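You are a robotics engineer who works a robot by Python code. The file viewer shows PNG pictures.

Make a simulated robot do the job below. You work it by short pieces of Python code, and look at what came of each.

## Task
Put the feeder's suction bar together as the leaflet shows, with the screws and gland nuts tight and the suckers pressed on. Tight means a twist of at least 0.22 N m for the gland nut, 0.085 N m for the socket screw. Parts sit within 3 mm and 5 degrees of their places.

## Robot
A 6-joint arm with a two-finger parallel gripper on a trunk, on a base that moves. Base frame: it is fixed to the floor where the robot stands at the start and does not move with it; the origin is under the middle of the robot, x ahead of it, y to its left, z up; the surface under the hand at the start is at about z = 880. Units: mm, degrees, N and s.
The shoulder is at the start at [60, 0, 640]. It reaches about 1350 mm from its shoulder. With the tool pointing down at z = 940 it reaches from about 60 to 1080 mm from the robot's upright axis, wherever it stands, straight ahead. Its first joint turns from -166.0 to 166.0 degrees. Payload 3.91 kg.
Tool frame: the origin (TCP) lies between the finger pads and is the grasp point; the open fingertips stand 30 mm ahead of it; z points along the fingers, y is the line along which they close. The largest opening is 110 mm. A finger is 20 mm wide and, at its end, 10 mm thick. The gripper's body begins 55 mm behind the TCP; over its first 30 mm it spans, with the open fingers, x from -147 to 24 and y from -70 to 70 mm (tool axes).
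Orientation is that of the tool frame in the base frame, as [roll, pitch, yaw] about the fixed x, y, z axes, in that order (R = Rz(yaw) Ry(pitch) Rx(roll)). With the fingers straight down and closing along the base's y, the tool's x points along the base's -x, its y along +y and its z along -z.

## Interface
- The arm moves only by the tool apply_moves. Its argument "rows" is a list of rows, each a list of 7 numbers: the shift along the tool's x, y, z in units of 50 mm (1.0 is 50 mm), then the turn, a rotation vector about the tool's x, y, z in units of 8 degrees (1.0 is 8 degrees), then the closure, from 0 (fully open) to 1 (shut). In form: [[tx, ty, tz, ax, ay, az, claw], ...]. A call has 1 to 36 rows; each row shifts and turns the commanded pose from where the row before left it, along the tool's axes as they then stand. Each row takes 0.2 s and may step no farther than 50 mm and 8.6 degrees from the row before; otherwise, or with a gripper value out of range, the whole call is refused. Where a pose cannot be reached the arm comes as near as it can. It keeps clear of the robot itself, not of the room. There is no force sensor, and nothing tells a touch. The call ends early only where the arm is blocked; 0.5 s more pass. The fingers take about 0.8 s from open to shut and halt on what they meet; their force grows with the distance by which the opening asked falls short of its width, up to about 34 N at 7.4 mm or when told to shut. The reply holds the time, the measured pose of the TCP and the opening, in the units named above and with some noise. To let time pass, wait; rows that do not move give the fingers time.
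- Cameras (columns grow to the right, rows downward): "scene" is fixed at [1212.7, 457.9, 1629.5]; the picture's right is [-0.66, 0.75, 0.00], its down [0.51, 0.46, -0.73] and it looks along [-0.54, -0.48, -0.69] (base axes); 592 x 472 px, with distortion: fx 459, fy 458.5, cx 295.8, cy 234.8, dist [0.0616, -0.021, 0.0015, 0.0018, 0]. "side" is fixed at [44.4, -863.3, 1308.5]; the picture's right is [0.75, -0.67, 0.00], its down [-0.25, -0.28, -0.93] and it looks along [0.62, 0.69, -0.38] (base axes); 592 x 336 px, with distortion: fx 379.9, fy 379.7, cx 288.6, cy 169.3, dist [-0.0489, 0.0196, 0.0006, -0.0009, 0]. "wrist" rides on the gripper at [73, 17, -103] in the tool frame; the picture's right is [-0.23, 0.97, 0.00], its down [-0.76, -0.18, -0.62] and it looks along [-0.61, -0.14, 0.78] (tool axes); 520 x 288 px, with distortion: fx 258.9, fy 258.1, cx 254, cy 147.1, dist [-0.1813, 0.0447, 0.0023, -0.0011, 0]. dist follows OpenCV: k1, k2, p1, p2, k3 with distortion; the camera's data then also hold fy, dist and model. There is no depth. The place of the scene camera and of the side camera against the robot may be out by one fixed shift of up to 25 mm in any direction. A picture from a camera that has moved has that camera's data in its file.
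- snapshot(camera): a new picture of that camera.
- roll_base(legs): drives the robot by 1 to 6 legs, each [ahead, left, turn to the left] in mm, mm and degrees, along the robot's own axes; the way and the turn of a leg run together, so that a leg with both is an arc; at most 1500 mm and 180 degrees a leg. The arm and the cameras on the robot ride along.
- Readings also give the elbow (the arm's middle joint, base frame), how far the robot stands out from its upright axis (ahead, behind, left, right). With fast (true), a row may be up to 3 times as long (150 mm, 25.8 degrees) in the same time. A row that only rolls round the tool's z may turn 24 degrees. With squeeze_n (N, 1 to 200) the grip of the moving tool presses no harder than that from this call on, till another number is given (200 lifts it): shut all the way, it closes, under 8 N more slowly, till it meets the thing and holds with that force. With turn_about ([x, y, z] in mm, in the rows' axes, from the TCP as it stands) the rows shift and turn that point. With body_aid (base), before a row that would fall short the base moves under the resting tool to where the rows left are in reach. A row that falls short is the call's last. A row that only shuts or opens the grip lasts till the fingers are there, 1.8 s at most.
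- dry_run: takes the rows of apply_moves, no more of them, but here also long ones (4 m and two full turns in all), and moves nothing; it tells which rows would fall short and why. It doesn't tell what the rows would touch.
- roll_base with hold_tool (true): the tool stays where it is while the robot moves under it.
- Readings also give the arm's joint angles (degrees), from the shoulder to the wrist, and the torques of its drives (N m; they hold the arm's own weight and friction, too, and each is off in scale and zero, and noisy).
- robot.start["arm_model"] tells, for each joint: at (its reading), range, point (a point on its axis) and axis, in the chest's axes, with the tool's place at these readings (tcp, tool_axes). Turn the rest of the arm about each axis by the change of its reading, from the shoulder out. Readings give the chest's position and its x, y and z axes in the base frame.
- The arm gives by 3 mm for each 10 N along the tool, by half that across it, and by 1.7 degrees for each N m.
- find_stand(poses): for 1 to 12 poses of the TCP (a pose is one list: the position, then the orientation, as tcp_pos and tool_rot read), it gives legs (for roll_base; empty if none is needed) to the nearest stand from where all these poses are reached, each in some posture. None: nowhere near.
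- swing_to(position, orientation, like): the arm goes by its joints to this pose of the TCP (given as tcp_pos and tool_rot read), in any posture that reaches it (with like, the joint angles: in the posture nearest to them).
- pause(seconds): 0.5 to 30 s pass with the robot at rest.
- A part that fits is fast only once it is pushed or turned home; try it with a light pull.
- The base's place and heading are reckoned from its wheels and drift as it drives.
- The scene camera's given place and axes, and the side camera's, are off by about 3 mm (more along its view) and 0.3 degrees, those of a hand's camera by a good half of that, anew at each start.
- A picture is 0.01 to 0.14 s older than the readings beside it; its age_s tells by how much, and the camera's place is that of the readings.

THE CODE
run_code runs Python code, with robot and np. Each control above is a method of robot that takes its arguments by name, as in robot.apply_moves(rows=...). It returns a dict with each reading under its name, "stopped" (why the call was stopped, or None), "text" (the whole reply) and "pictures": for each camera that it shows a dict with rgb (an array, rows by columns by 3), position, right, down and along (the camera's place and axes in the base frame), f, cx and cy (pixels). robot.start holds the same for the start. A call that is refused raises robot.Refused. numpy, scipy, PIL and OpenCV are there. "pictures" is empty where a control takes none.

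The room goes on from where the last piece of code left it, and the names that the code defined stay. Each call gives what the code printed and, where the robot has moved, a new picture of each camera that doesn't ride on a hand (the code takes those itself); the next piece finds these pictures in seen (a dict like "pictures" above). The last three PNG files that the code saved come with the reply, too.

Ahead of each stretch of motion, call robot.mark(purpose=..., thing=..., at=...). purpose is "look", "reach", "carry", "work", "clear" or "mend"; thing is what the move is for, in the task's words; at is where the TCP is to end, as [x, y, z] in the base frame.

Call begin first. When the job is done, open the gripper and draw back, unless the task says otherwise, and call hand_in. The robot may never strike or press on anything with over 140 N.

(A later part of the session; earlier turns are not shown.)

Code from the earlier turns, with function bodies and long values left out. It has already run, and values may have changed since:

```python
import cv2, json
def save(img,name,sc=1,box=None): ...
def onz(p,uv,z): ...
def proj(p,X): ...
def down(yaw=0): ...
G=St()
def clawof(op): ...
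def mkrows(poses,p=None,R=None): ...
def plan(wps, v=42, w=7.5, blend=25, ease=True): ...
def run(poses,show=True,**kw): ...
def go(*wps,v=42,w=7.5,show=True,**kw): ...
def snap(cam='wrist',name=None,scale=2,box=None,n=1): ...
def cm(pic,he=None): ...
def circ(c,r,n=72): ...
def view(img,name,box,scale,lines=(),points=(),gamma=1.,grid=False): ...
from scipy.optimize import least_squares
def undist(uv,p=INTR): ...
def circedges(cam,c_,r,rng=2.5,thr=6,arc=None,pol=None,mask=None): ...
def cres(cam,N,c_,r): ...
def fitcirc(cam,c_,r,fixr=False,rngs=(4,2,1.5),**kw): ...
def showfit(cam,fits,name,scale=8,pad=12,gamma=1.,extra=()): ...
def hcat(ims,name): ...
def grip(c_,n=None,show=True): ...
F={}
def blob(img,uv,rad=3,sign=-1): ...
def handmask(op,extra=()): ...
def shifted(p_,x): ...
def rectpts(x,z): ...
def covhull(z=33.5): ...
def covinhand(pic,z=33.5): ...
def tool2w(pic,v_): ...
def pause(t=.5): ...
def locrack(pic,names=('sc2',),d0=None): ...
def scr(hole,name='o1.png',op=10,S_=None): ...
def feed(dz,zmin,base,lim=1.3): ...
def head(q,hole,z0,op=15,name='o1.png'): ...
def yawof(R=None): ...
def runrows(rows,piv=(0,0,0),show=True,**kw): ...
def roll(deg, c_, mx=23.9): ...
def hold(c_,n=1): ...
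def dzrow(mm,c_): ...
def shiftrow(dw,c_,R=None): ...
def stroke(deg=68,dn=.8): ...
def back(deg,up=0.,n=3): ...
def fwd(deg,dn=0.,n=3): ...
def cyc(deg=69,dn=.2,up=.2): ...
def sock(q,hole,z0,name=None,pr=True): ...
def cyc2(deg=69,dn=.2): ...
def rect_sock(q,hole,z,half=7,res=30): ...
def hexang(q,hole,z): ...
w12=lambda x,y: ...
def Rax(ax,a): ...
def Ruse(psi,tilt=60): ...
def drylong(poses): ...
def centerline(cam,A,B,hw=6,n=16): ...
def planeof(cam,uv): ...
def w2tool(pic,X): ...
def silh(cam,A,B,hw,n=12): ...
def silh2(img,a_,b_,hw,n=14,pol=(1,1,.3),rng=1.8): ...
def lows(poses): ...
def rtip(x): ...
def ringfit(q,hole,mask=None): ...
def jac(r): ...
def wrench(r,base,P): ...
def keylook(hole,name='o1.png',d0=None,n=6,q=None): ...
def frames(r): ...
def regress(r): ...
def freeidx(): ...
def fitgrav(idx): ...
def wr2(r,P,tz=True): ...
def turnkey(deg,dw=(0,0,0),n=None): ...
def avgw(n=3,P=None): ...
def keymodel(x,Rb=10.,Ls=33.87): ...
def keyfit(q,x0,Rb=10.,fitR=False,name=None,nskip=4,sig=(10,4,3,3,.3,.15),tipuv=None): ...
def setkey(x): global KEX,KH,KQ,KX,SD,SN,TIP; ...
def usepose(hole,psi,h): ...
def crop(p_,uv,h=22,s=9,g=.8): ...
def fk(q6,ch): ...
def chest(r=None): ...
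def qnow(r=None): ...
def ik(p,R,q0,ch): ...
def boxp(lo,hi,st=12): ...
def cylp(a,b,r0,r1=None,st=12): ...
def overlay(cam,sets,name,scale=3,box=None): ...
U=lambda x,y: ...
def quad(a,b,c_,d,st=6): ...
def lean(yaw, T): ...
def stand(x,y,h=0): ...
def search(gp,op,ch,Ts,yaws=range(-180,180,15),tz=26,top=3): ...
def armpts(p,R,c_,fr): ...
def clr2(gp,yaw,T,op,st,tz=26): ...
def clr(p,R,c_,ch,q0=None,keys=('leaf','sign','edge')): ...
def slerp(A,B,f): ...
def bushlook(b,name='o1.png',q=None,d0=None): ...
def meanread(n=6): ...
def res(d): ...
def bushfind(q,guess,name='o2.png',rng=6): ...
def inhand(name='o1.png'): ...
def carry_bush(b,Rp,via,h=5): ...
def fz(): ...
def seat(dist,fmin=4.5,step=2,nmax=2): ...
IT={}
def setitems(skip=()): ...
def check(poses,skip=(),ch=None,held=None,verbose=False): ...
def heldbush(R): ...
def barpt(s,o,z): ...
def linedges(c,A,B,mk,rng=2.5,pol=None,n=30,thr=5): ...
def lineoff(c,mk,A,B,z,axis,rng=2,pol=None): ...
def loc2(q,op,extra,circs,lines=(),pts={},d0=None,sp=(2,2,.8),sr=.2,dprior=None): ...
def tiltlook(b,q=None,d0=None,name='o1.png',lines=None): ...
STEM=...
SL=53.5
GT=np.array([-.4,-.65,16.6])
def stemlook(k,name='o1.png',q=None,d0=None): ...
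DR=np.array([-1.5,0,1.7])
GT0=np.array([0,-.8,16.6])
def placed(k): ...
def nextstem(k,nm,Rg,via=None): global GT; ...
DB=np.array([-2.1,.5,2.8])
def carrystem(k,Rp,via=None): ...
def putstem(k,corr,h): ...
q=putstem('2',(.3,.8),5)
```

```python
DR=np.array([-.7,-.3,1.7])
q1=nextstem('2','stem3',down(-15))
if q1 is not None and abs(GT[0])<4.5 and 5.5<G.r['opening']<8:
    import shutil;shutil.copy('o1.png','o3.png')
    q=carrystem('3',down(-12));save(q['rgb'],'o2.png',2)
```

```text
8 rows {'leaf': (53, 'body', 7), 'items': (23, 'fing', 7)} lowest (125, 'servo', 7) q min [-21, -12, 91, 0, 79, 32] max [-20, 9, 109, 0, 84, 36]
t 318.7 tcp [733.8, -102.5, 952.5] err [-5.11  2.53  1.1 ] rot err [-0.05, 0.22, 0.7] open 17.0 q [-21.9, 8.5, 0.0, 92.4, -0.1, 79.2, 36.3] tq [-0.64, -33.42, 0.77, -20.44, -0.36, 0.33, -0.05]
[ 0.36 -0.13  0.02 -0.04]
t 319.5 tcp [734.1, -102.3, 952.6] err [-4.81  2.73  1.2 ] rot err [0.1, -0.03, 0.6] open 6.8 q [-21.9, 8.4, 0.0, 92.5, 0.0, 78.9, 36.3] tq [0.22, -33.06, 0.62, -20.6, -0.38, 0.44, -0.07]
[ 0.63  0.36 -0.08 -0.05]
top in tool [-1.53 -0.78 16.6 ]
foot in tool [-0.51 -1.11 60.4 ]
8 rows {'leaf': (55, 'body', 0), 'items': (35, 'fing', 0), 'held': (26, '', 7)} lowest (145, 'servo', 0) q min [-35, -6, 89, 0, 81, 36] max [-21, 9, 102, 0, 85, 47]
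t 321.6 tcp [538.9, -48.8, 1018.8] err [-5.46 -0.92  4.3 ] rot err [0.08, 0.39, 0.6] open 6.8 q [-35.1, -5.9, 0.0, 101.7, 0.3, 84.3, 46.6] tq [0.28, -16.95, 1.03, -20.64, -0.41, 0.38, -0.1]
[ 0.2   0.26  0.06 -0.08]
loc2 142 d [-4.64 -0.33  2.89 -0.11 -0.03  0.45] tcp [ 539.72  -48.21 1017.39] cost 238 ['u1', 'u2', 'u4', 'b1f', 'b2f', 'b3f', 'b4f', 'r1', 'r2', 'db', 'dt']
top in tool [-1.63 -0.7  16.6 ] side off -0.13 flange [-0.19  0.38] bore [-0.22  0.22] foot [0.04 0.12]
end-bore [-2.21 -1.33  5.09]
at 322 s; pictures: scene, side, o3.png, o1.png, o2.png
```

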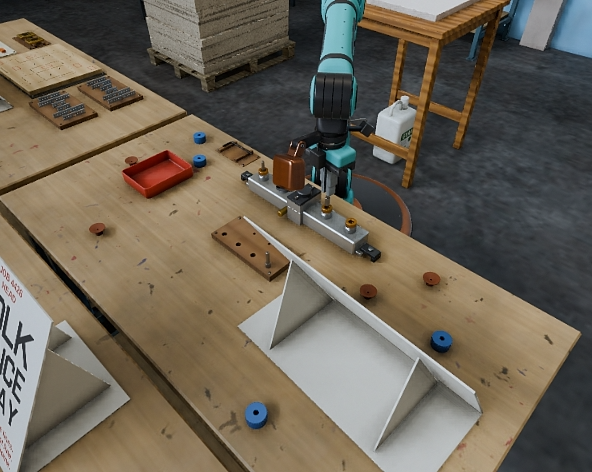

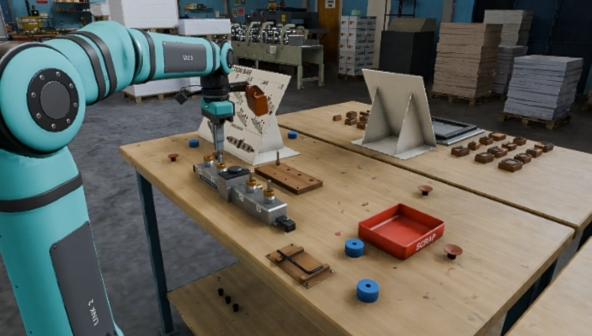

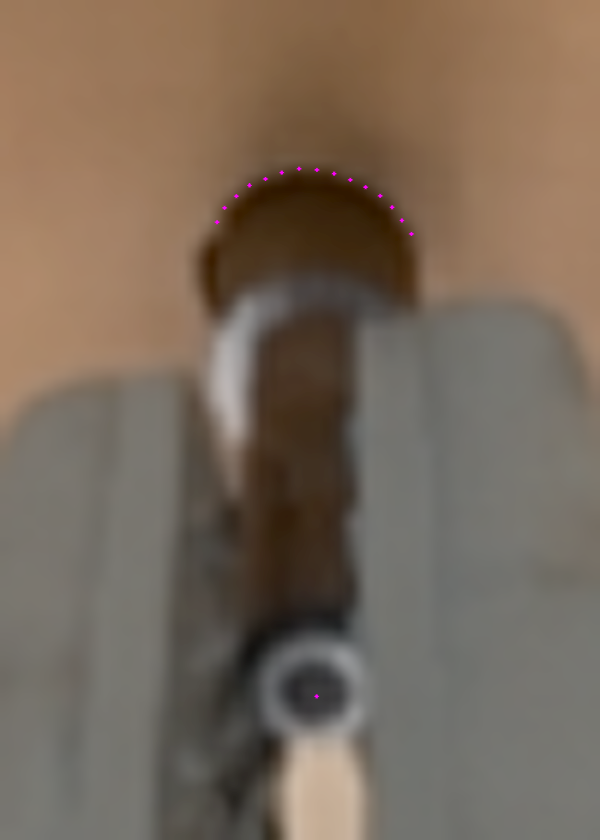

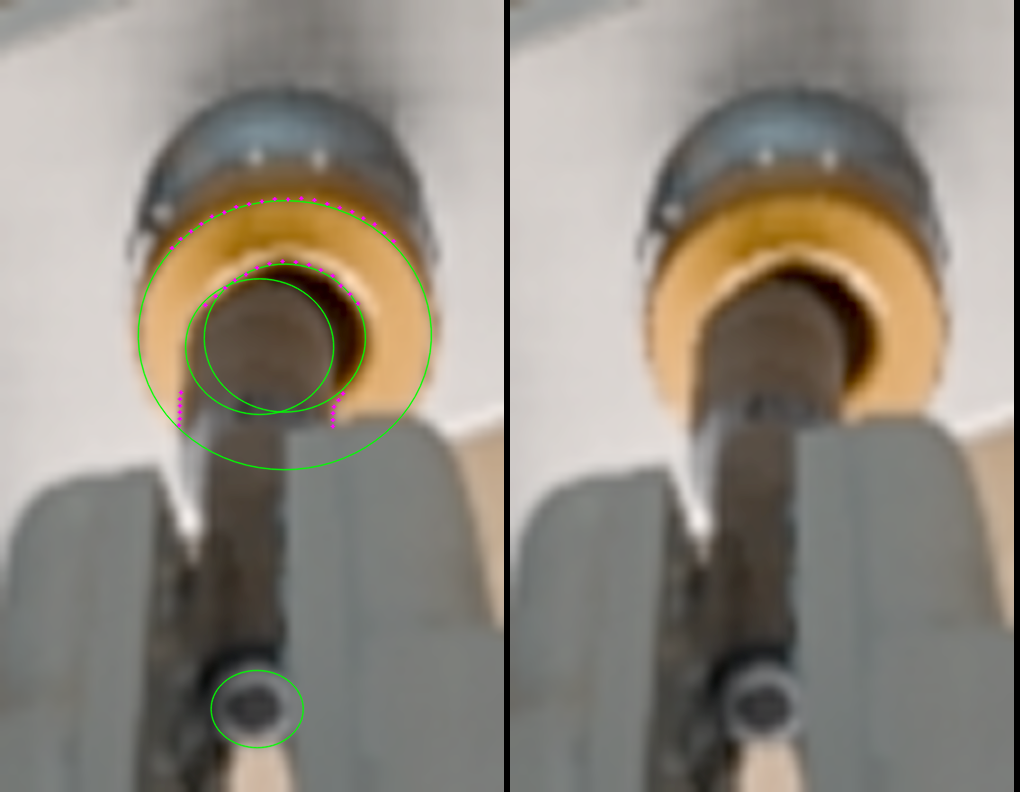

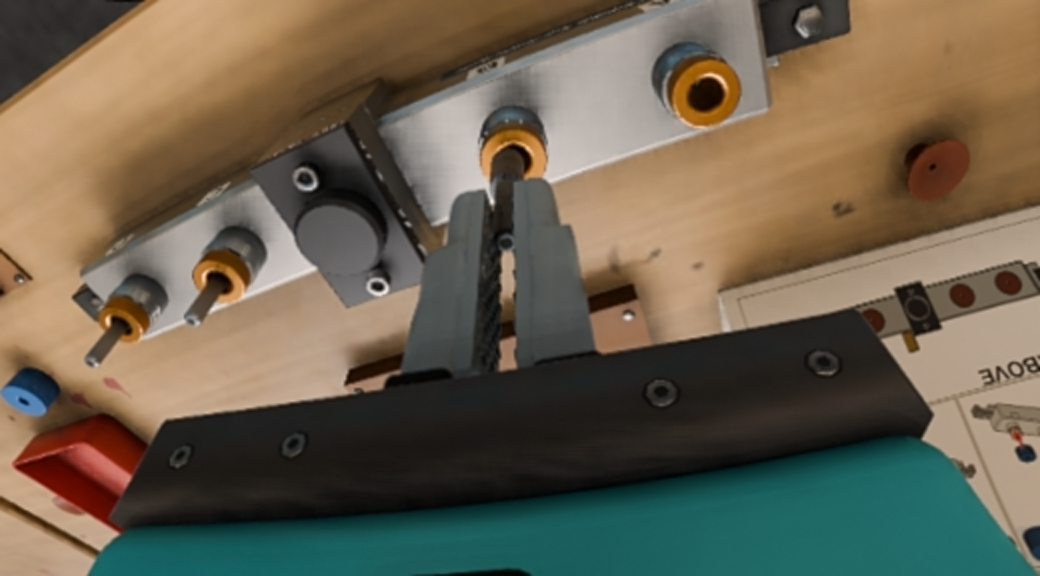

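```python
go((G.p+[2.1,1.4,-3],None,None));q=stemlook('3');e=q['e']+[-.3,0,0]
if np.hypot(*e[:2])<1.3: q=putstem('3',-.7*e[:2],e[2]+.7)
```

```text
t 322.3 tcp [540.6, -46.5, 1016.5] err [-5.86 -0.02  5.  ] rot err [0.0, 0.51, 0.6] open 6.8 q [-35.0, -5.6, 0.0, 101.7, 0.4, 84.1, 46.5] tq [-0.55, -17.15, 0.88, -20.28, -0.51, 0.31, 0.06]
loc2 143 d [-4.22 -0.6   3.08 -0.18  0.02  0.42] tcp [ 542.24  -47.08 1014.58] cost 255 ['u1', 'u2', 'u4', 'b1f', 'b2f', 'b3f', 'b4f', 'r1', 'r2', 'db', 'dt']
top in tool [-1.58 -0.68 16.6 ] side off -0.15 flange [-0.19  0.45] bore [-0.33  0.51] foot [0.1  0.17]
end-bore [ 0.28 -0.45  2.28]
t 322.9 tcp [541.1, -47.3, 1010.4] err [-5.37 -1.14  4.88] rot err [0.0, 0.51, 0.6] open 6.8 q [-35.0, -5.7, 0.0, 102.3, 0.4, 83.5, 46.5] tq [-0.74, -17.06, 0.66, -20.6, -0.44, 0.31, -0.02]
[ 0.01  0.02  0.21 -0.01]
loc2 144 d [-4.75 -1.27  3.62 -0.11  0.01  0.46] tcp [ 541.73  -47.43 1009.14] cost 260 ['u1', 'u2', 'u4', 'b1f', 'b2f', 'b3f', 'b4f', 'r1', 'r2', 'db', 'dt']
top in tool [-1.63 -0.71 16.6 ] side off 0.12 flange [-0.27 -0.19] bore [-0.5  -0.23] foot [0.07 0.06]
end-bore [-0.12 -0.29 -3.16]
t 323.9 tcp [541.9, -46.6, 988.3] err [-4.57 -0.44  4.72] rot err [0.0, 0.51, 0.6] open 6.8 q [-35.1, -5.5, 0.0, 104.5, 0.3, 81.1, 46.5] tq [0.01, -17.78, 0.6, -20.65, -0.38, 0.26, -0.05]
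[-0.04 -0.13 -0.09 -0.03]
t 324.2 tcp [541.5, -46.5, 986.9] err [-4.97 -0.34  4.82] rot err [0.1, 0.49, 0.6] open 6.8 q [-35.1, -5.4, 0.0, 104.5, 0.4, 81.0, 46.5] tq [-1.07, -15.42, 0.98, -19.33, -0.47, 0.18, 0.03]
[-0.59 -0.3   2.95  0.04]
t 324.6 tcp [541.5, -46.5, 986.9] err [-4.97 -0.34  6.32] rot err [0.1, 0.49, 0.6] open 6.8 q [-35.0, -5.4, 0.0, 104.5, 0.4, 81.0, 46.5] tq [-0.11, -13.24, 1.1, -16.64, -0.35, 0.05, -0.04]
[-0.9  -0.77  7.69 -0.02]
loc2 145 d [-3.85 -0.33  5.32 -0.05  0.06  0.45] tcp [542.63 -46.49 985.89] cost 307 ['u1', 'u2', 'u4', 'b1f', 'b2f', 'b3f', 'b4f', 'r1', 'r2', 'db', 'dt']
top in tool [-1.6 -0.7 16.6] side off -0.12 flange [0.2  0.33] bore [-0.08  0.5 ] foot [0.12 0.03]
end-bore [  0.48   0.36 -26.41]
at 325 s; pictures: scene, side, o1.png
```

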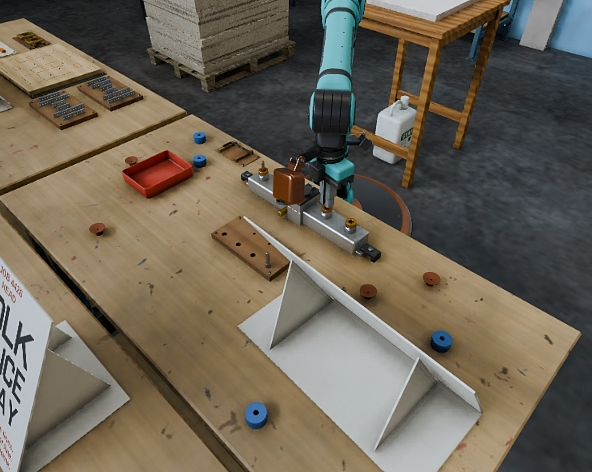

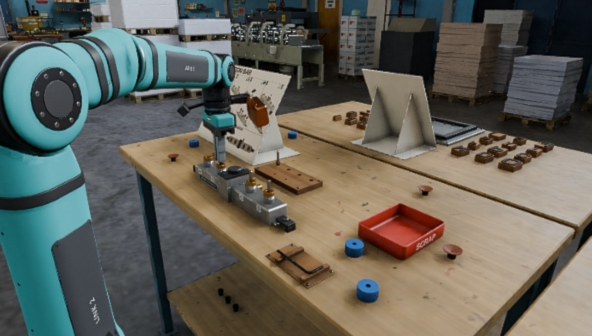

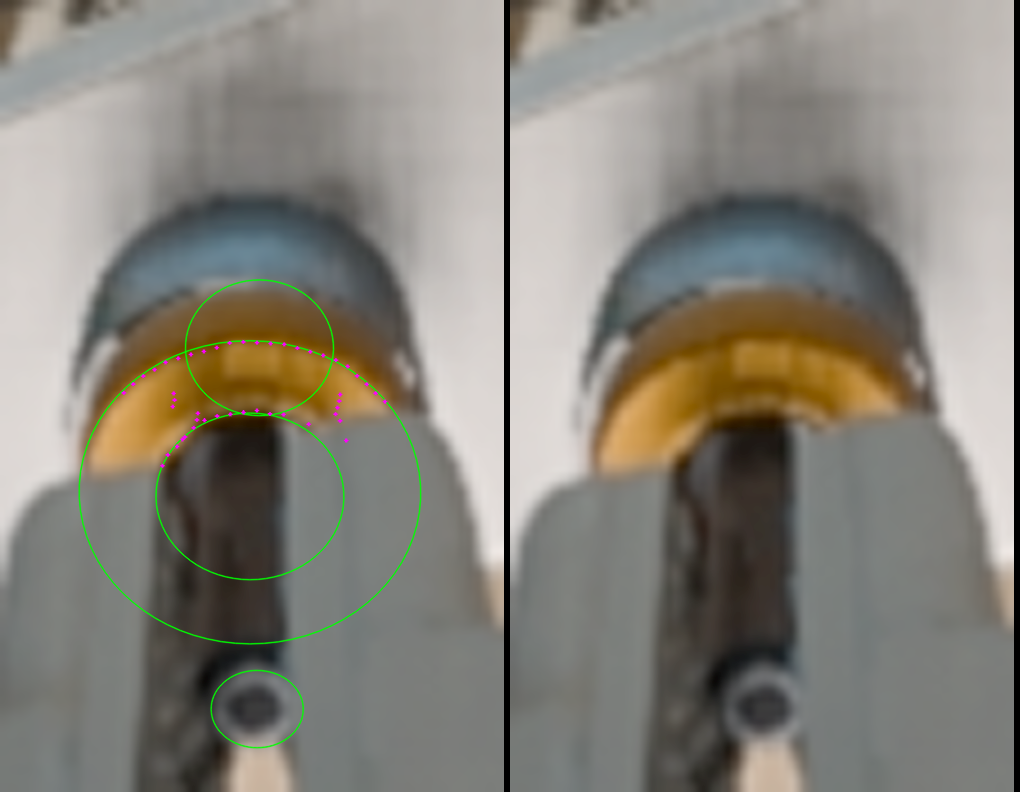

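```python
ch=chest();DR=np.array([-1.5,0,1.2])
for yaw in(-90,-82,-75,-70,-65,-60):
    Rg=down(yaw);pg=STEM['stem4']-Rg@GT0
    print(yaw,[clr(pg+[0,0,h],Rg,clawof(17),ch,None,('leaf',))['D']['leaf'] for h in(0,20,36)])
```

```text
-90 [(12, 'cam'), (22, 'cam'), (30, 'cam')]
-82 [(20, 'cam'), (30, 'cam'), (33, 'body')]
-75 [(26, 'body'), (25, 'body'), (25, 'body')]
-70 [(21, 'body'), (21, 'body'), (20, 'body')]
-65 [(16, 'body'), (16, 'body'), (16, 'body')]
-60 [(13, 'body'), (12, 'body'), (12, 'body')]
at 325 s; pictures: none, as the robot has not moved
```

```python
Rg=down(-77)
q1=nextstem('3','stem4',Rg,via=[((600,-70,1022),slerp(G.R,Rg,.55),None),((685,-72,1005),Rg,None)])
```

```text
13 rows {'leaf': (23, 'cam', 12), 'items': (26, 'fing', 12)} lowest (125, 'servo', 12) q min [-35, -5, 88, 0, 79, 47] max [-25, 11, 103, 0, 84, 102]
t 328.4 tcp [738.9, -54.6, 952.4] err [-4.08  1.82  0.5 ] rot err [-0.09, 0.39, 0.5] open 16.6 q [-25.3, 10.8, 0.0, 89.5, 0.1, 79.9, 101.9] tq [-0.58, -35.24, 0.92, -20.05, -0.52, 0.49, -0.07]
[ 0.3   0.04  0.61 -0.06]
t 329.3 tcp [736.6, -55.7, 953.9] err [-6.38  0.72  2.  ] rot err [0.1, 0.44, 0.3] open 6.6 q [-25.2, 10.7, 0.0, 89.6, 0.2, 79.8, 101.8] tq [-0.05, -33.17, 0.92, -20.51, -0.49, 0.08, -0.02]
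[-1.74 -0.82  1.41  0.  ]
top in tool [ 0.32 -0.16 16.6 ]
foot in tool [ 1.13 -1.44 60.4 ]
at 329 s; pictures: scene, side, o1.png
```

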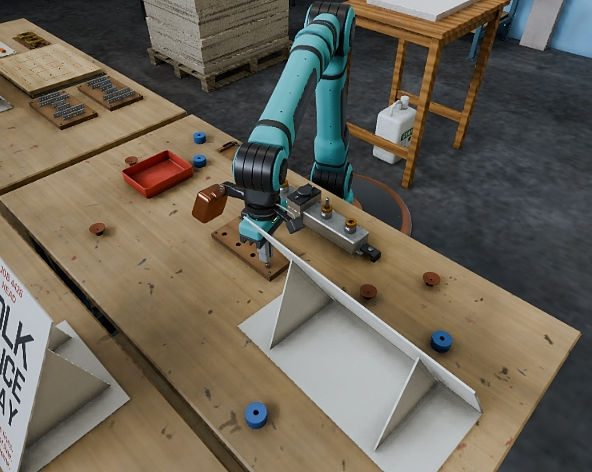

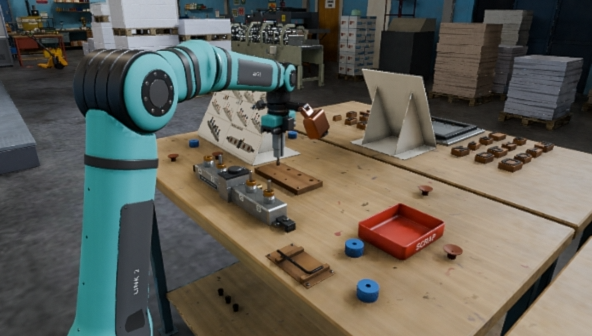

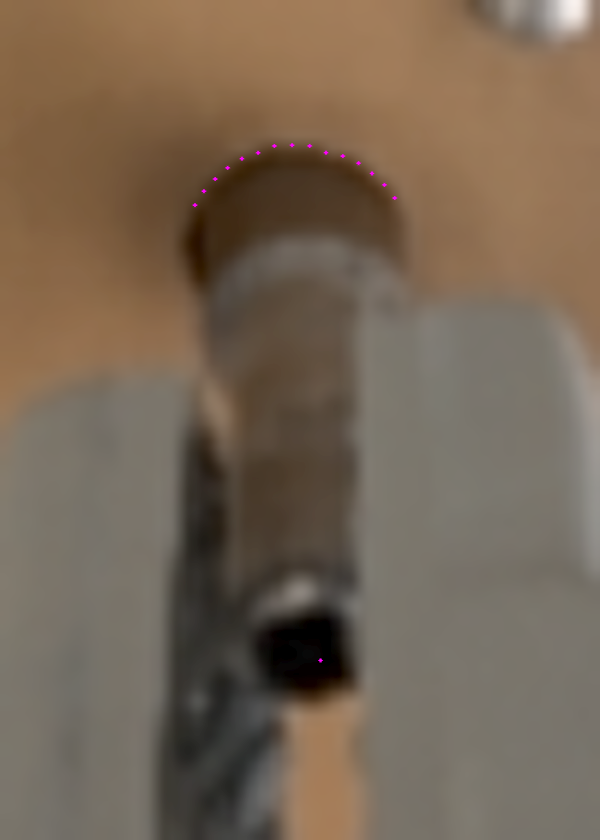

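```python
GT=np.array([1.0,-.7,16.6]);DB=np.array([-3.8,-.5,2.8])
q=carrystem('4',down(-30),via=[(G.p+[-22,-8,48],None,None),(G.p+[-80,10,70],None,None)]);save(q['rgb'],'o2.png',2)
```

```text
11 rows {'leaf': (28, 'body', 0), 'items': (58, 'fing', 10), 'held': (26, '', 10)} lowest (147, 'servo', 0) q min [-40, -1, 88, 0, 82, 69] max [-25, 11, 97, 0, 85, 105]
t 332.1 tcp [546.7, 27.2, 1017.1] err [-5.26  1.98  2.6 ] rot err [0.11, 0.4, 0.4] open 6.5 q [-40.5, -0.9, 0.0, 96.7, 0.4, 84.2, 70.0] tq [-0.62, -23.23, 1.12, -21.05, -0.44, 0.42, 0.03]
[ 0.39  0.07 -0.86  0.04]
loc2 147 d [-2.95  0.67  2.23  0.09  0.02  0.33] tcp [ 549.02   25.89 1016.73] cost 212 ['u2', 'u3', 'b1f', 'b3f', 'b4f', 'r1', 'r2', 'db', 'dt']
top in tool [ 0.57 -0.41 16.6 ] side off -0.09 flange [ 0.16 -0.06] bore [0.13 0.08] foot [-0.13 -0.15]
end-bore [1.04 1.11 4.43]
at 332 s; pictures: scene, side, o1.png, o2.png
```

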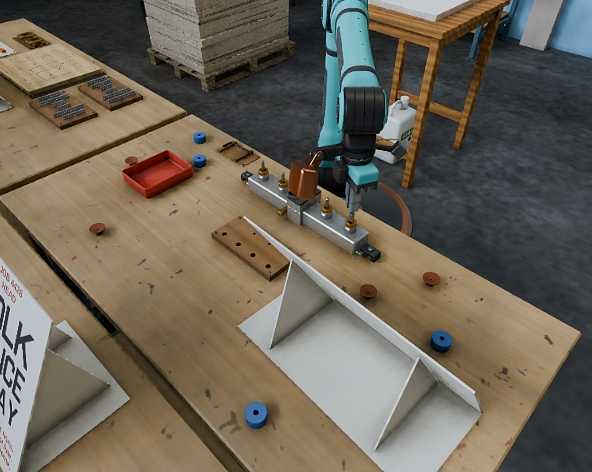

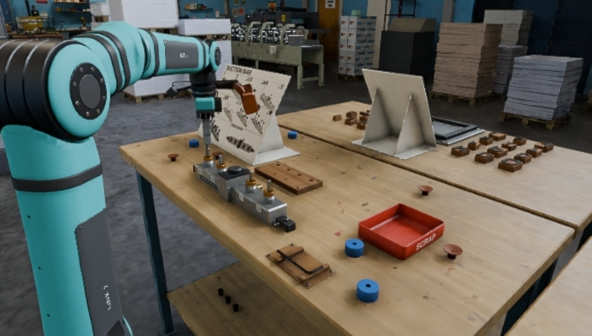

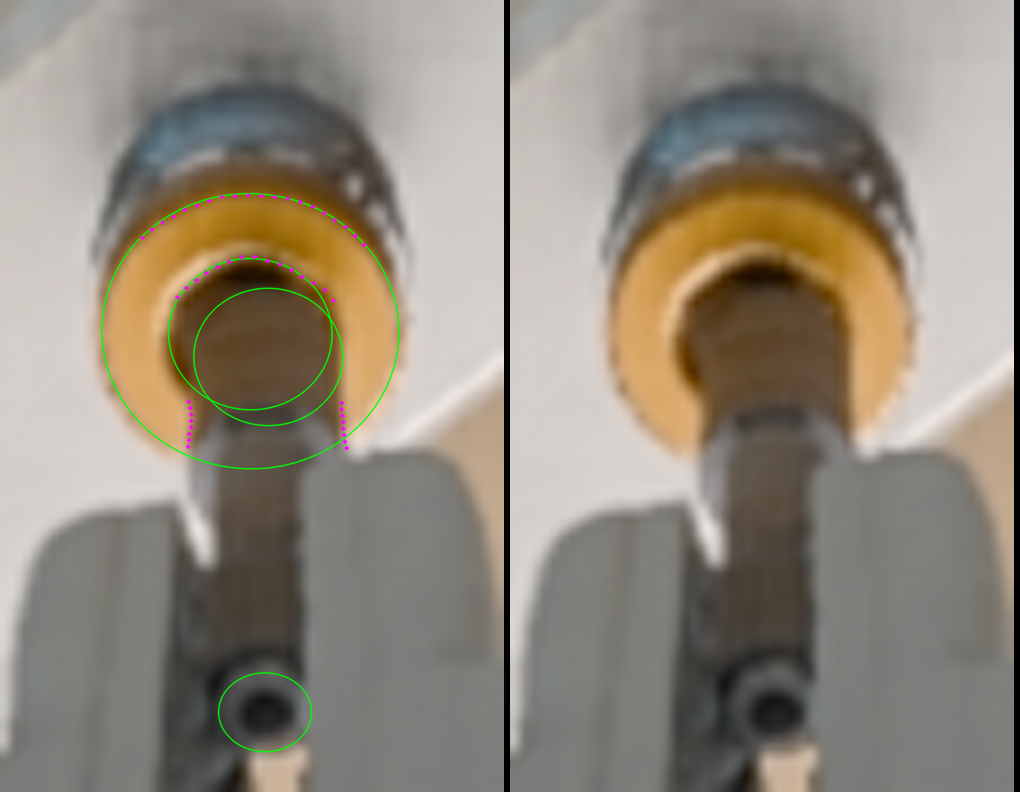

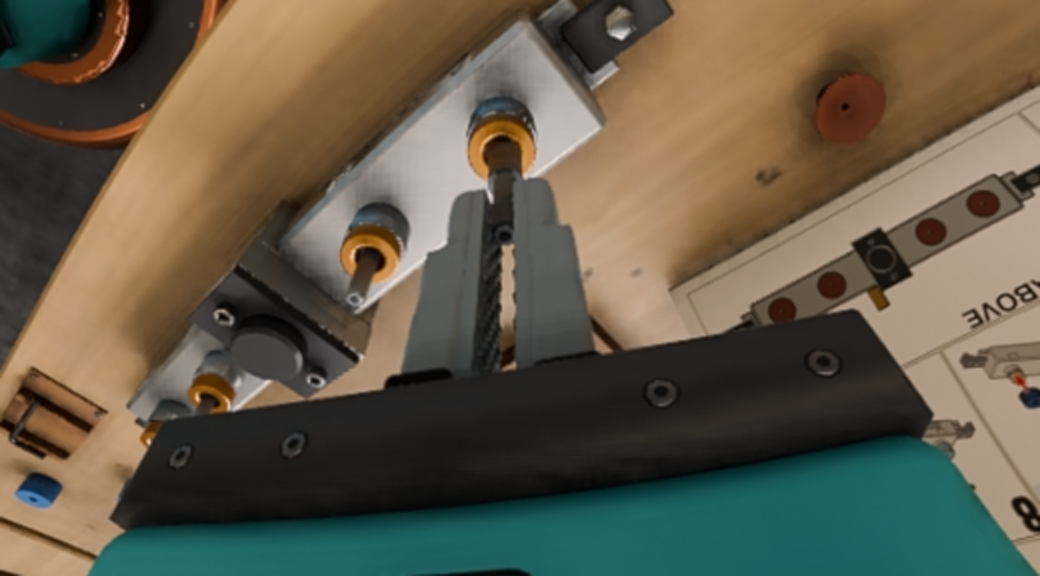

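```python
q=putstem('4',(-.8,-1.0),4.5)
```

```text
t 332.8 tcp [546.0, 24.7, 1011.1] err [-5.16  0.48  4.1 ] rot err [0.11, 0.4, 0.4] open 6.5 q [-40.5, -1.1, 0.0, 97.6, 0.4, 83.5, 70.1] tq [-1.25, -23.4, 0.98, -20.53, -0.43, 0.38, 0.04]
[ 0.49 -0.08 -0.39  0.05]
loc2 148 d [-3.49  0.62  2.89 -0.01  0.07  0.14] tcp [ 547.67   24.84 1009.89] cost 141 ['u3', 'b3f', 'b4f', 'r1', 'r2', 'db', 'dt']
top in tool [ 0.53 -0.6  16.6 ] side off 0.10 flange [ 0.19 -0.08] bore [0.14 0.06] foot [-0.   -0.01]
end-bore [-0.45 -0.12 -2.41]
t 333.8 tcp [546.1, 24.3, 987.9] err [-5.06  0.08  3.59] rot err [0.32, 0.16, 0.4] open 6.5 q [-40.5, -1.1, 0.0, 100.0, 0.3, 80.9, 70.1] tq [0.05, -23.41, 0.44, -19.83, -0.34, 0.82, -0.05]
[ 1.98  1.11  0.14 -0.03]
t 334.3 tcp [546.0, 24.8, 987.6] err [-5.16  0.58  4.79] rot err [0.24, 0.21, 0.4] open 6.5 q [-40.5, -1.0, 0.0, 100.0, 0.3, 80.9, 70.2] tq [-0.76, -21.57, 0.6, -17.74, -0.11, 0.68, -0.08]
[ 2.23 -0.07  3.87 -0.06]
loc2 149 d [-3.74  0.59  3.59 -0.05  0.1   0.19] tcp [547.42  24.81 986.4 ] cost 91 ['u3', 'b3f', 'b4f', 'r1', 'db']
top in tool [ 0.5  -0.62 16.6 ] side off -0.35 flange [ 0.12 -0.3 ] bore [-0.13 -0.04] foot [-0.03 -0.09]
end-bore [ -0.58  -0.11 -25.89]
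at 334 s; pictures: scene, side, o1.png
```

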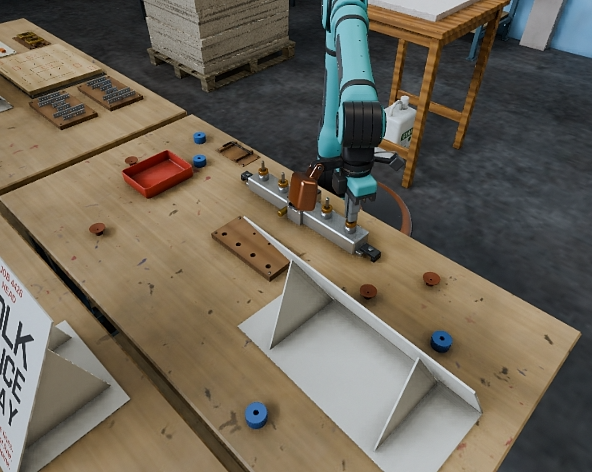

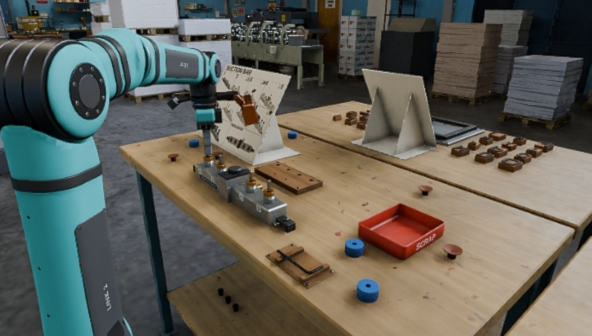

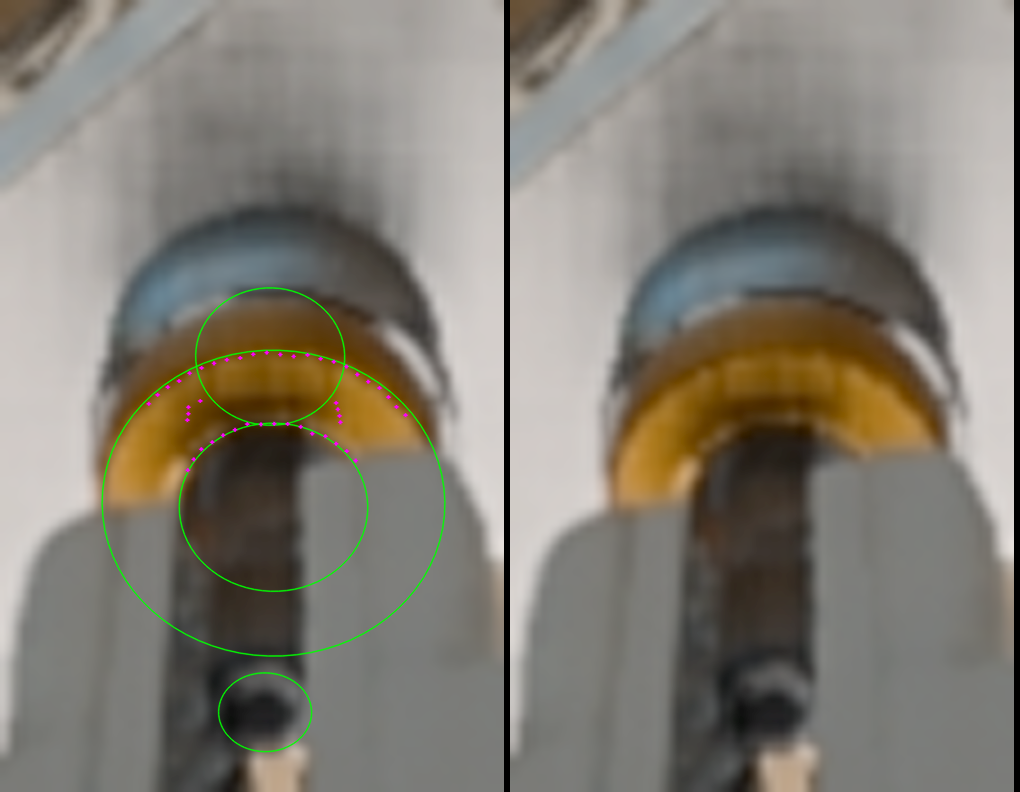

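```python
def yawpath(wps,v=42,w=16):
    # wps: (p,yaw,claw[,T]) with yaw unwrapped; starts at G.p, G.yaw
    ps=[G.p.copy()]+[np.array(x[0],float) for x in wps];ys=[G.yaw];cs=[G.c];Ts=[G.T]
    for x in wps:
        ys.append(ys[-1] if x[1] is None else x[1]);cs.append(cs[-1] if x[2] is None else x[2]);Ts.append(x[3] if len(x)>3 else Ts[-1])
    L=np.r_[0,np.cumsum([max(np.linalg.norm(ps[i+1]-ps[i])/v,np.hypot((ys[i+1]-ys[i])/w,(Ts[i+1]-Ts[i])/7.5),1e-3) for i in range(len(wps))])];T=L[-1]
    n=max(int(np.ceil(T))+(1 if T>1.5 else 0),1);st=np.ones(n)
    if T>1.5: st[0]=.55;st[-1]=.45
    us=np.cumsum(st)/st.sum()*T;f=lambda a,u:np.interp(u,L,a);P=np.array(ps)
    return [(np.array([f(P[:,k],u) for k in range(3)]),lean(f(ys,u),f(Ts,u)),float(f(cs,u))) for u in us],ys[-1],Ts[-1]
def runy(pl,**kw):
    poses,y,T=pl;big=max(np.linalg.norm(r_[3:6]) for r_ in mkrows(poses))>1.06
    r=run(poses,fast=True,**kw) if big else run(poses,**kw);G.yaw=y;G.T=T;return r
G.yaw=yawof();G.T=0;print(G.yaw)
N3=np.array([660.1,324.3,897.7]);hov=N3+[0,0,44]-[-3.5,1,2]
c0=G.c;G.c=clawof(17)
pl=yawpath([(G.p+[0,0,30],None,None),((560,150,1025),70,clawof(40)),((600,280,1000),135,clawof(48)),(hov+[-12,-6,16],135,None),(hov,135,None)]);G.c=c0
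if check(pl[0],skip=['b4','blue3'])>=20:
    robot.mark(purpose='clear',thing='stem',at=(G.p+[0,0,30]).tolist());grip(clawof(17),show=False);placed('4')
    robot.mark(purpose='reach',thing='gland nut',at=(N3+[0,0,18]).tolist());runy(pl);q=snap(name='o1.png',scale=3,n=6)
    q['d']=np.array([-3.5,1,2,0,0,.3]);c=cm(q);uv=proj(c,N3).ravel();view(c['rgb'],'o2.png',(uv[0]-40,uv[1]-45,uv[0]+40,uv[1]+35),10,[proj(c,circ(N3,18))],gamma=.7)
```

```text
-29.999999999999996
15 rows {'leaf': (38, 'fing', 14), 'items': (48, 'fing', 0)} lowest (113, 'servo', 14) q min [-52, -1, 64, 0, 83, -85] max [-40, 29, 98, 0, 88, 70]
t 338.4 tcp [654.4, 323.0, 945.0] err [-9.2 -0.3  5.3] rot err [-0.07, 0.21, 0.3] open 47.9 q [-50.8, 28.5, 0.0, 64.7, 0.1, 86.7, -84.6] tq [-0.25, -53.51, 1.0, -20.19, -0.15, 0.45, -0.06]
at 338 s; pictures: scene, side, o1.png, o2.png
```

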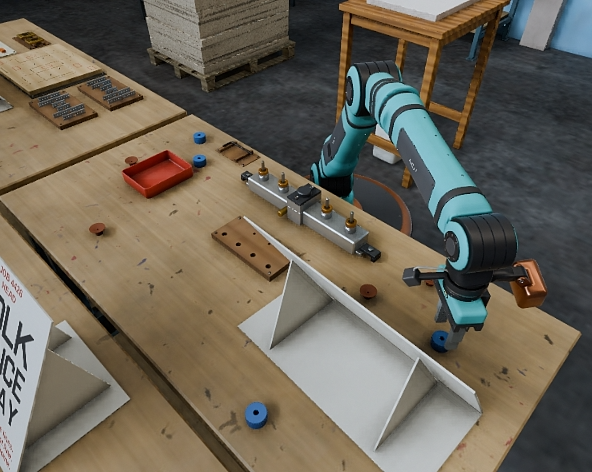

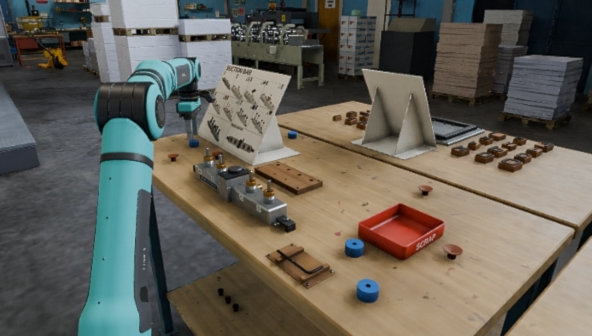

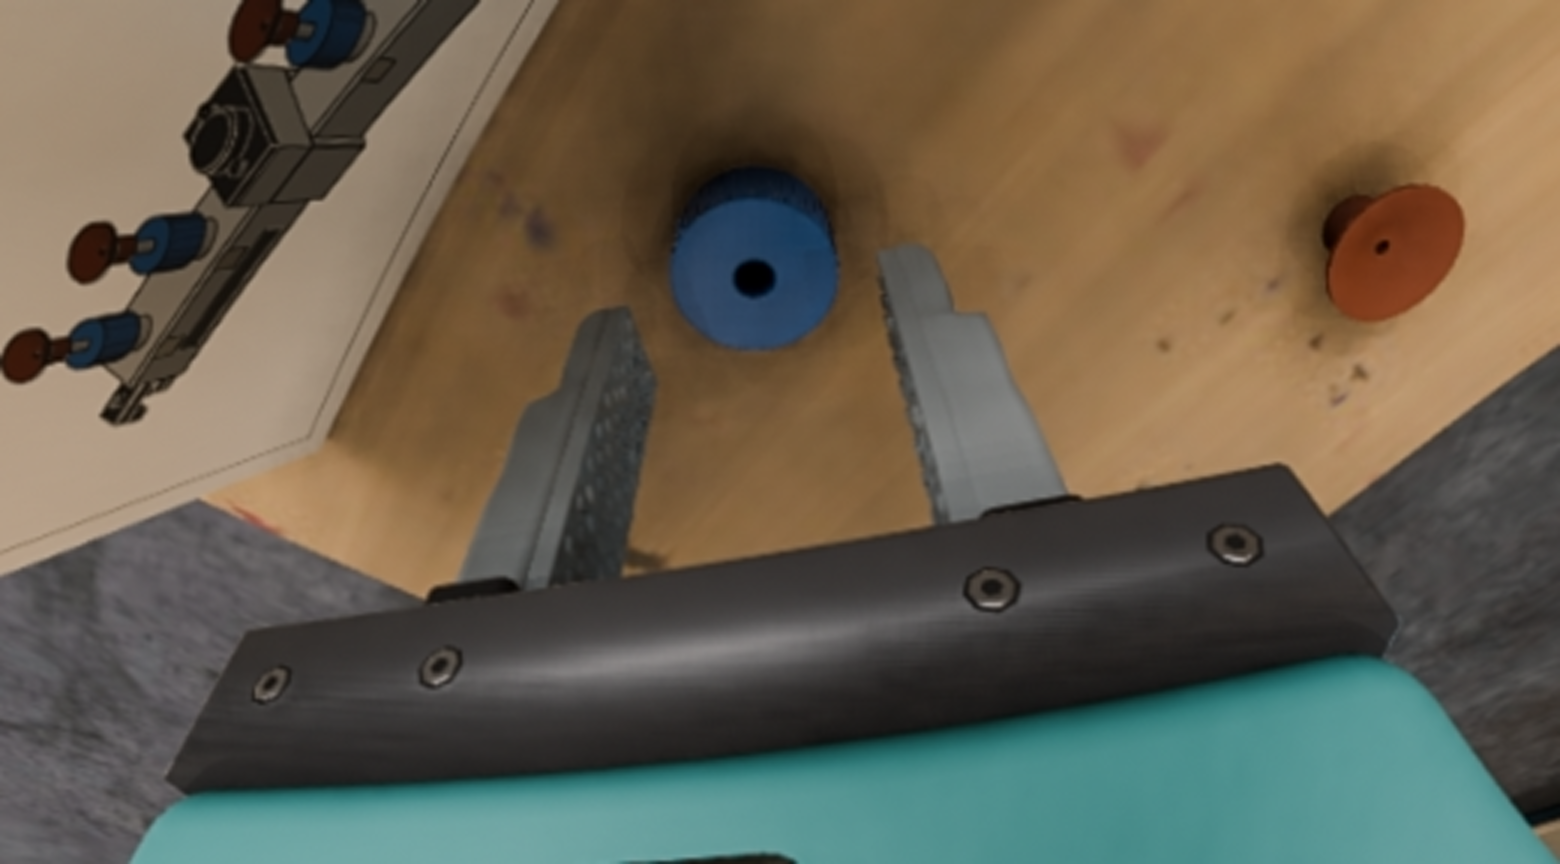

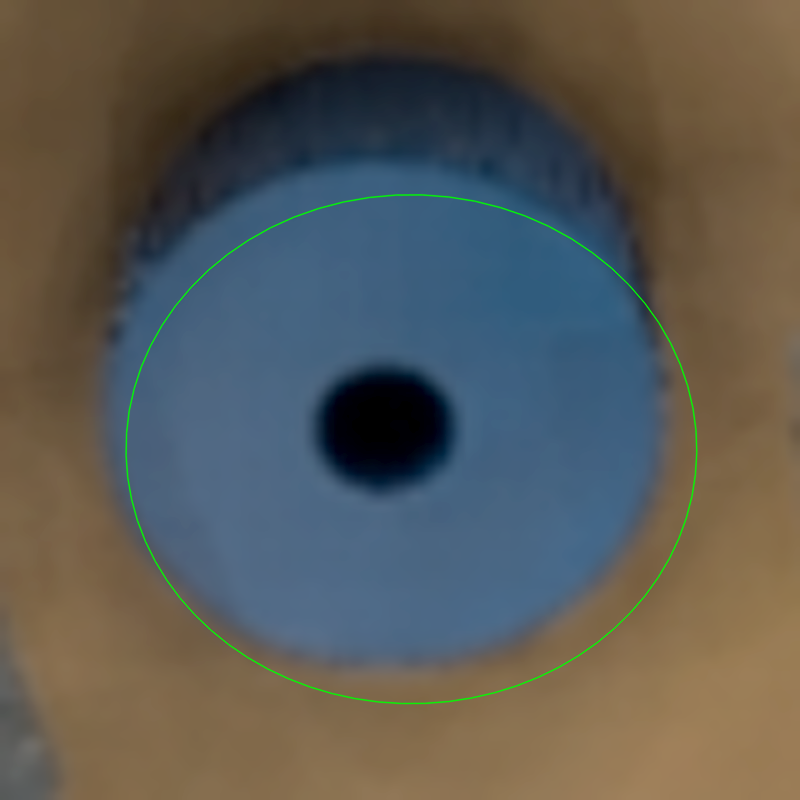

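```python
q['d']=np.array([-5,0,3.2,0,0,.3]);c=cm(q);qN3=q
for zt in(896.7,897.7,898.7,899.7):
    g=onz(c,U(754,277),zt);fh=fitcirc(c,g,4.4,pol=(1,1,1),rngs=(2,1.5));fo=fitcirc(c,g,17.6,pol=(1,0,-1),arc=(180,85),rngs=(3,2,1.5));fn=fitcirc(c,g,fo['r'],fixr=True,pol=(0,-1,-1),arc=(0,55),rngs=(2,1.5))
    fb=fitcirc(c,[*g[:2],876.7],fo['r'],fixr=True,pol=(1,0,-1),arc=(0,70),rngs=(3,2,1.5))
    print(zt,'hole',fh['c'],'%.2f'%fh['r'],'outer',fo['c'][:2],'%.2f'%fo['r'],'near',fn['c'][:2],'foot',fb['c'][:2])
showfit(c,[fh,fo,fn,fb],'o1.png',10,8,.7);
```

```text
896.7 hole [660.71 323.11 896.7 ] 4.46 outer [660.75 323.14] 17.82 near [660.84 323.16] foot [661.01 322.94]
897.7 hole [660.95 322.69 897.7 ] 4.43 outer [661.02 322.69] 17.71 near [661.09 322.74] foot [661.01 322.83]
898.7 hole [661.22 322.25 898.7 ] 4.40 outer [661.27 322.25] 17.59 near [661.34 322.31] foot [660.98 322.71]
899.7 hole [661.46 321.83 899.7 ] 4.37 outer [661.52 321.84] 17.47 near [661.6  321.88] foot [660.92 322.58]
  c [661.46 321.83 899.7 ] r 4.37 rms 0.03 n 30
  c [661.52 321.84 899.7 ] r 17.47 rms 0.02 n 57
  c [661.6  321.88 899.7 ] r 17.47 rms 0.17 n 36
  c [660.92 322.58 876.7 ] r 17.47 rms 0.15 n 19
at 338 s; pictures: o1.png
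```

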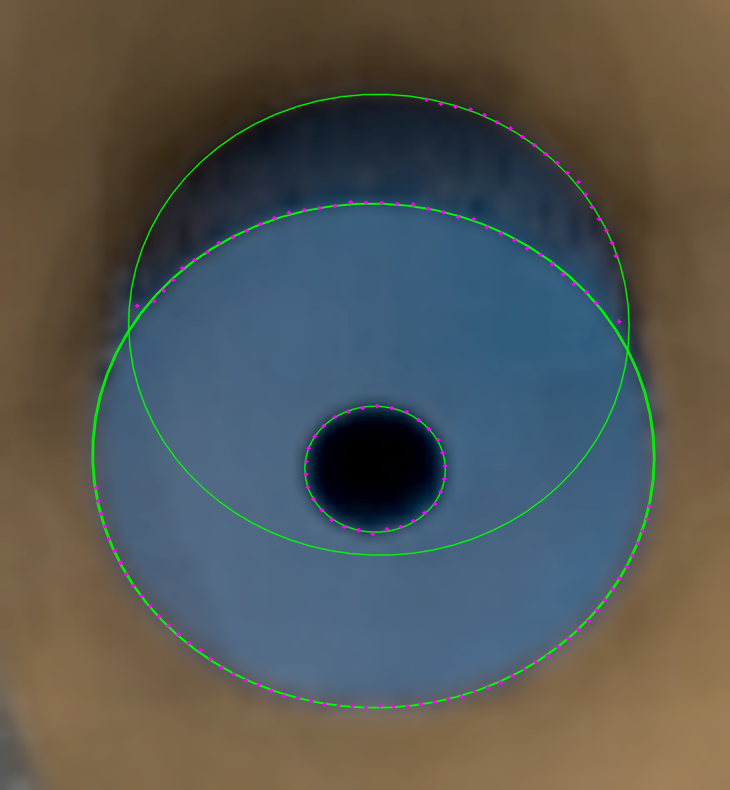

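```python
NH=21.;NR=17.71;GTN=np.array([0,-.7,17.6]);GT=GTN.copy()
pg=np.array([661.0,322.7,897.7])-G.R@GT-q['d'][:3];print(pg-G.p)
go((pg,None,clawof(45)));grip(1,20);print(fz())
def nutfit(q,guess,name=None,op=35,stem=False):
    # nut's top in the tool frame; depth from its size
    tc=dict(cm(dict(q,d=np.zeros(6))));p0,R0=q['cmd'][:2];g=p0+R0@np.array(guess,float);mk0=handmask(op+2.5,[np.array(guess)+cylp((0,0,0),(0,0,-30),4.6,st=5)@np.diag([1,1,1.])] if stem else ())
    for it in range(3):
        rng=(3,1.5,1.2)[it]
        e1=circedges(tc,g,NR,rng,pol=(1,0,-1),arc=(180,70),mask=mk0);e2=circedges(tc,g,NR,rng,pol=(0,-1,-1),arc=(0,55),thr=4,mask=mk0)
        E=np.vstack([e1,e2]);N=undist(E);o=least_squares(lambda x:np.r_[cres(tc,N,x,NR),(x[2]-g[2])/20],g,loss='cauchy',f_scale=.3);g=o.x
    fh=fitcirc(tc,g,4.43,fixr=True,pol=(0,1,1),rngs=(2,1.5),arc=(0,80) if stem else None)
    t=R0.T@(g-p0);th=R0.T@(fh['c']-p0);print('nut top in tool',t,'hole',th[:2],'n',len(e1),len(e2),'rms %.2f'%(np.median(np.abs(o.fun))*1.48))
    if name: showfit(tc,[dict(c=g,r=NR,e=E),fh],name,8,14,.7)
    return t,th
q1=snap(n=5);t,th=nutfit(q1,GT,'o1.png')
```

```text
[  1.91  -1.09 -27.6 ]
t 339.3 tcp [657.2, 321.6, 916.3] err [-8.31 -0.61  4.2 ] rot err [-0.07, 0.21, 0.3] open 45.0 q [-50.7, 28.6, 0.0, 67.4, 0.1, 83.9, -84.7] tq [-0.83, -52.91, 0.61, -20.68, -0.09, 0.46, -0.04]
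t 340.1 tcp [657.2, 321.7, 916.4] err [-8.31 -0.51  4.3 ] rot err [-0.28, 0.28, 0.4] open 34.5 q [-50.7, 28.7, 0.0, 67.3, 0.1, 84.1, -84.7] tq [-1.1, -54.13, 0.47, -20.27, -0.11, 0.53, -0.01]
[ 0.43 -0.18  0.12 -0.  ]
nut top in tool [-0.35 -0.49 17.53] hole [-0.37 -0.45] n 39 36 rms 0.17
  c [665.6  322.8  894.57] r 17.71 rms 0.00 n None
  c [665.56 322.78 894.57] r 4.43 rms 0.15 n 34
at 340 s; pictures: scene, side, o1.png
```

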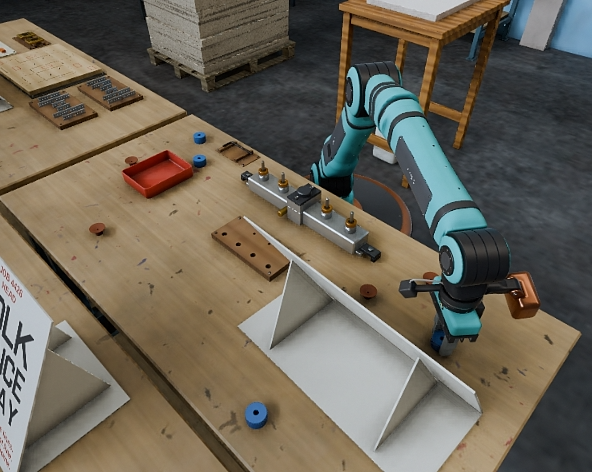

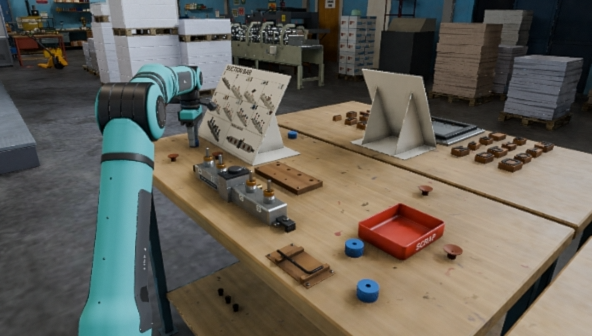

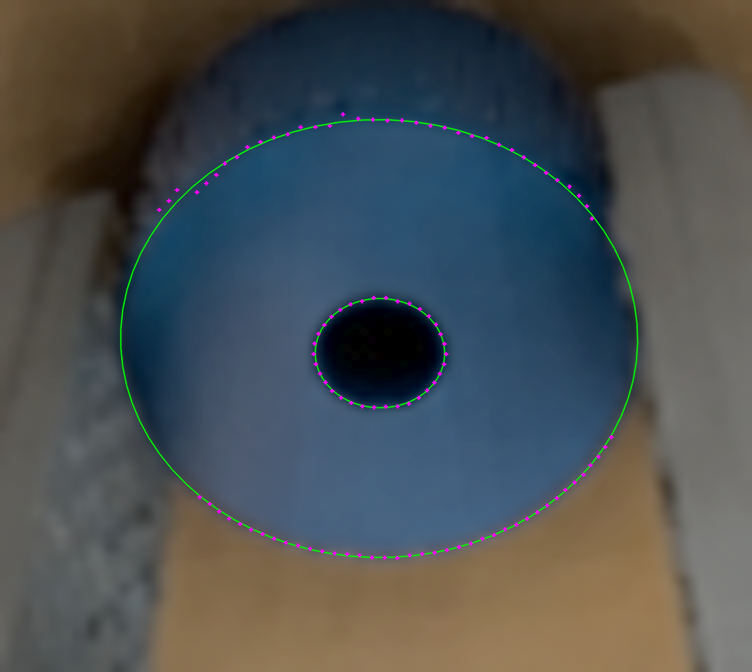

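```python
GT=np.array([-.36,-.47,17.5])
ims=[]
for pid in(138,140,142,143,145,147,149):
    p_=G.pics[pid];c=cm(p_);row=[]
    for k in '123':
        X=np.array([*F['b'+k]['c'][:2],971.8]);uv=proj(c,X).ravel()
        if (k=='2' and pid<141) or (k=='3' and pid<146) or not(10<uv[0]<510 and 10<uv[1]<195): continue
        row.append(view(c['rgb'],None,(int(uv[0])-9,int(uv[1])-9,int(uv[0])+9,int(uv[1])+9),12,[proj(c,circ(X,2.8)),proj(c,circ(X,.3))],gamma=.7));print(pid,k,end='; ')
    ims+=row
hcat(ims[:7],'o2.png');hcat(ims[7:],'o3.png')
IT.pop('blue3');DB=np.array([-3.3,.5,2.6]);Bn=np.array([*F['b4']['c'][:2],982.5]);ph=Bn-lean(200,0)@GT-DB
heldnut=GT+cylp((0,0,0),(0,0,NH),18,st=8)
pl=yawpath([(G.p+[-2,0,25],None,None),((605,230,1005),160,None),(ph+[6,28,32],200,None),(ph+[0,0,22],200,None),(ph,200,None)])
if check(pl[0],skip=['st4'],held=heldnut)>=12:
    robot.mark(purpose='carry',thing='gland nut',at=(ph-[0,0,28]).tolist());runy(pl);print(fz());q=snap(name='o1.png',scale=3,n=6)
```

```text
138 1; 140 1; 142 1; 142 2; 143 1; 143 2; 145 2; 147 3; 149 3; 11 rows {'leaf': (48, 'fing', 0), 'items': (23, 'fing', 10), 'held': (17, '', 10)} lowest (107, 'servo', 0) q min [-50, -1, 65, 0, 82, -160] max [-40, 29, 99, 0, 87, -85]
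t 342.9 tcp [546.3, 23.9, 1000.6] err [-4.25 -0.1   3.2 ] rot err [-0.03, 0.09, 0.2] open 34.5 q [-40.5, -1.2, 0.0, 98.8, 0.0, 82.2, -159.7] tq [-0.64, -22.05, 1.02, -20.27, -0.2, 0.58, 0.03]
[ 0.25 -0.62  0.11  0.05]
at 343 s; pictures: scene, side, o2.png, o3.png, o1.png
```

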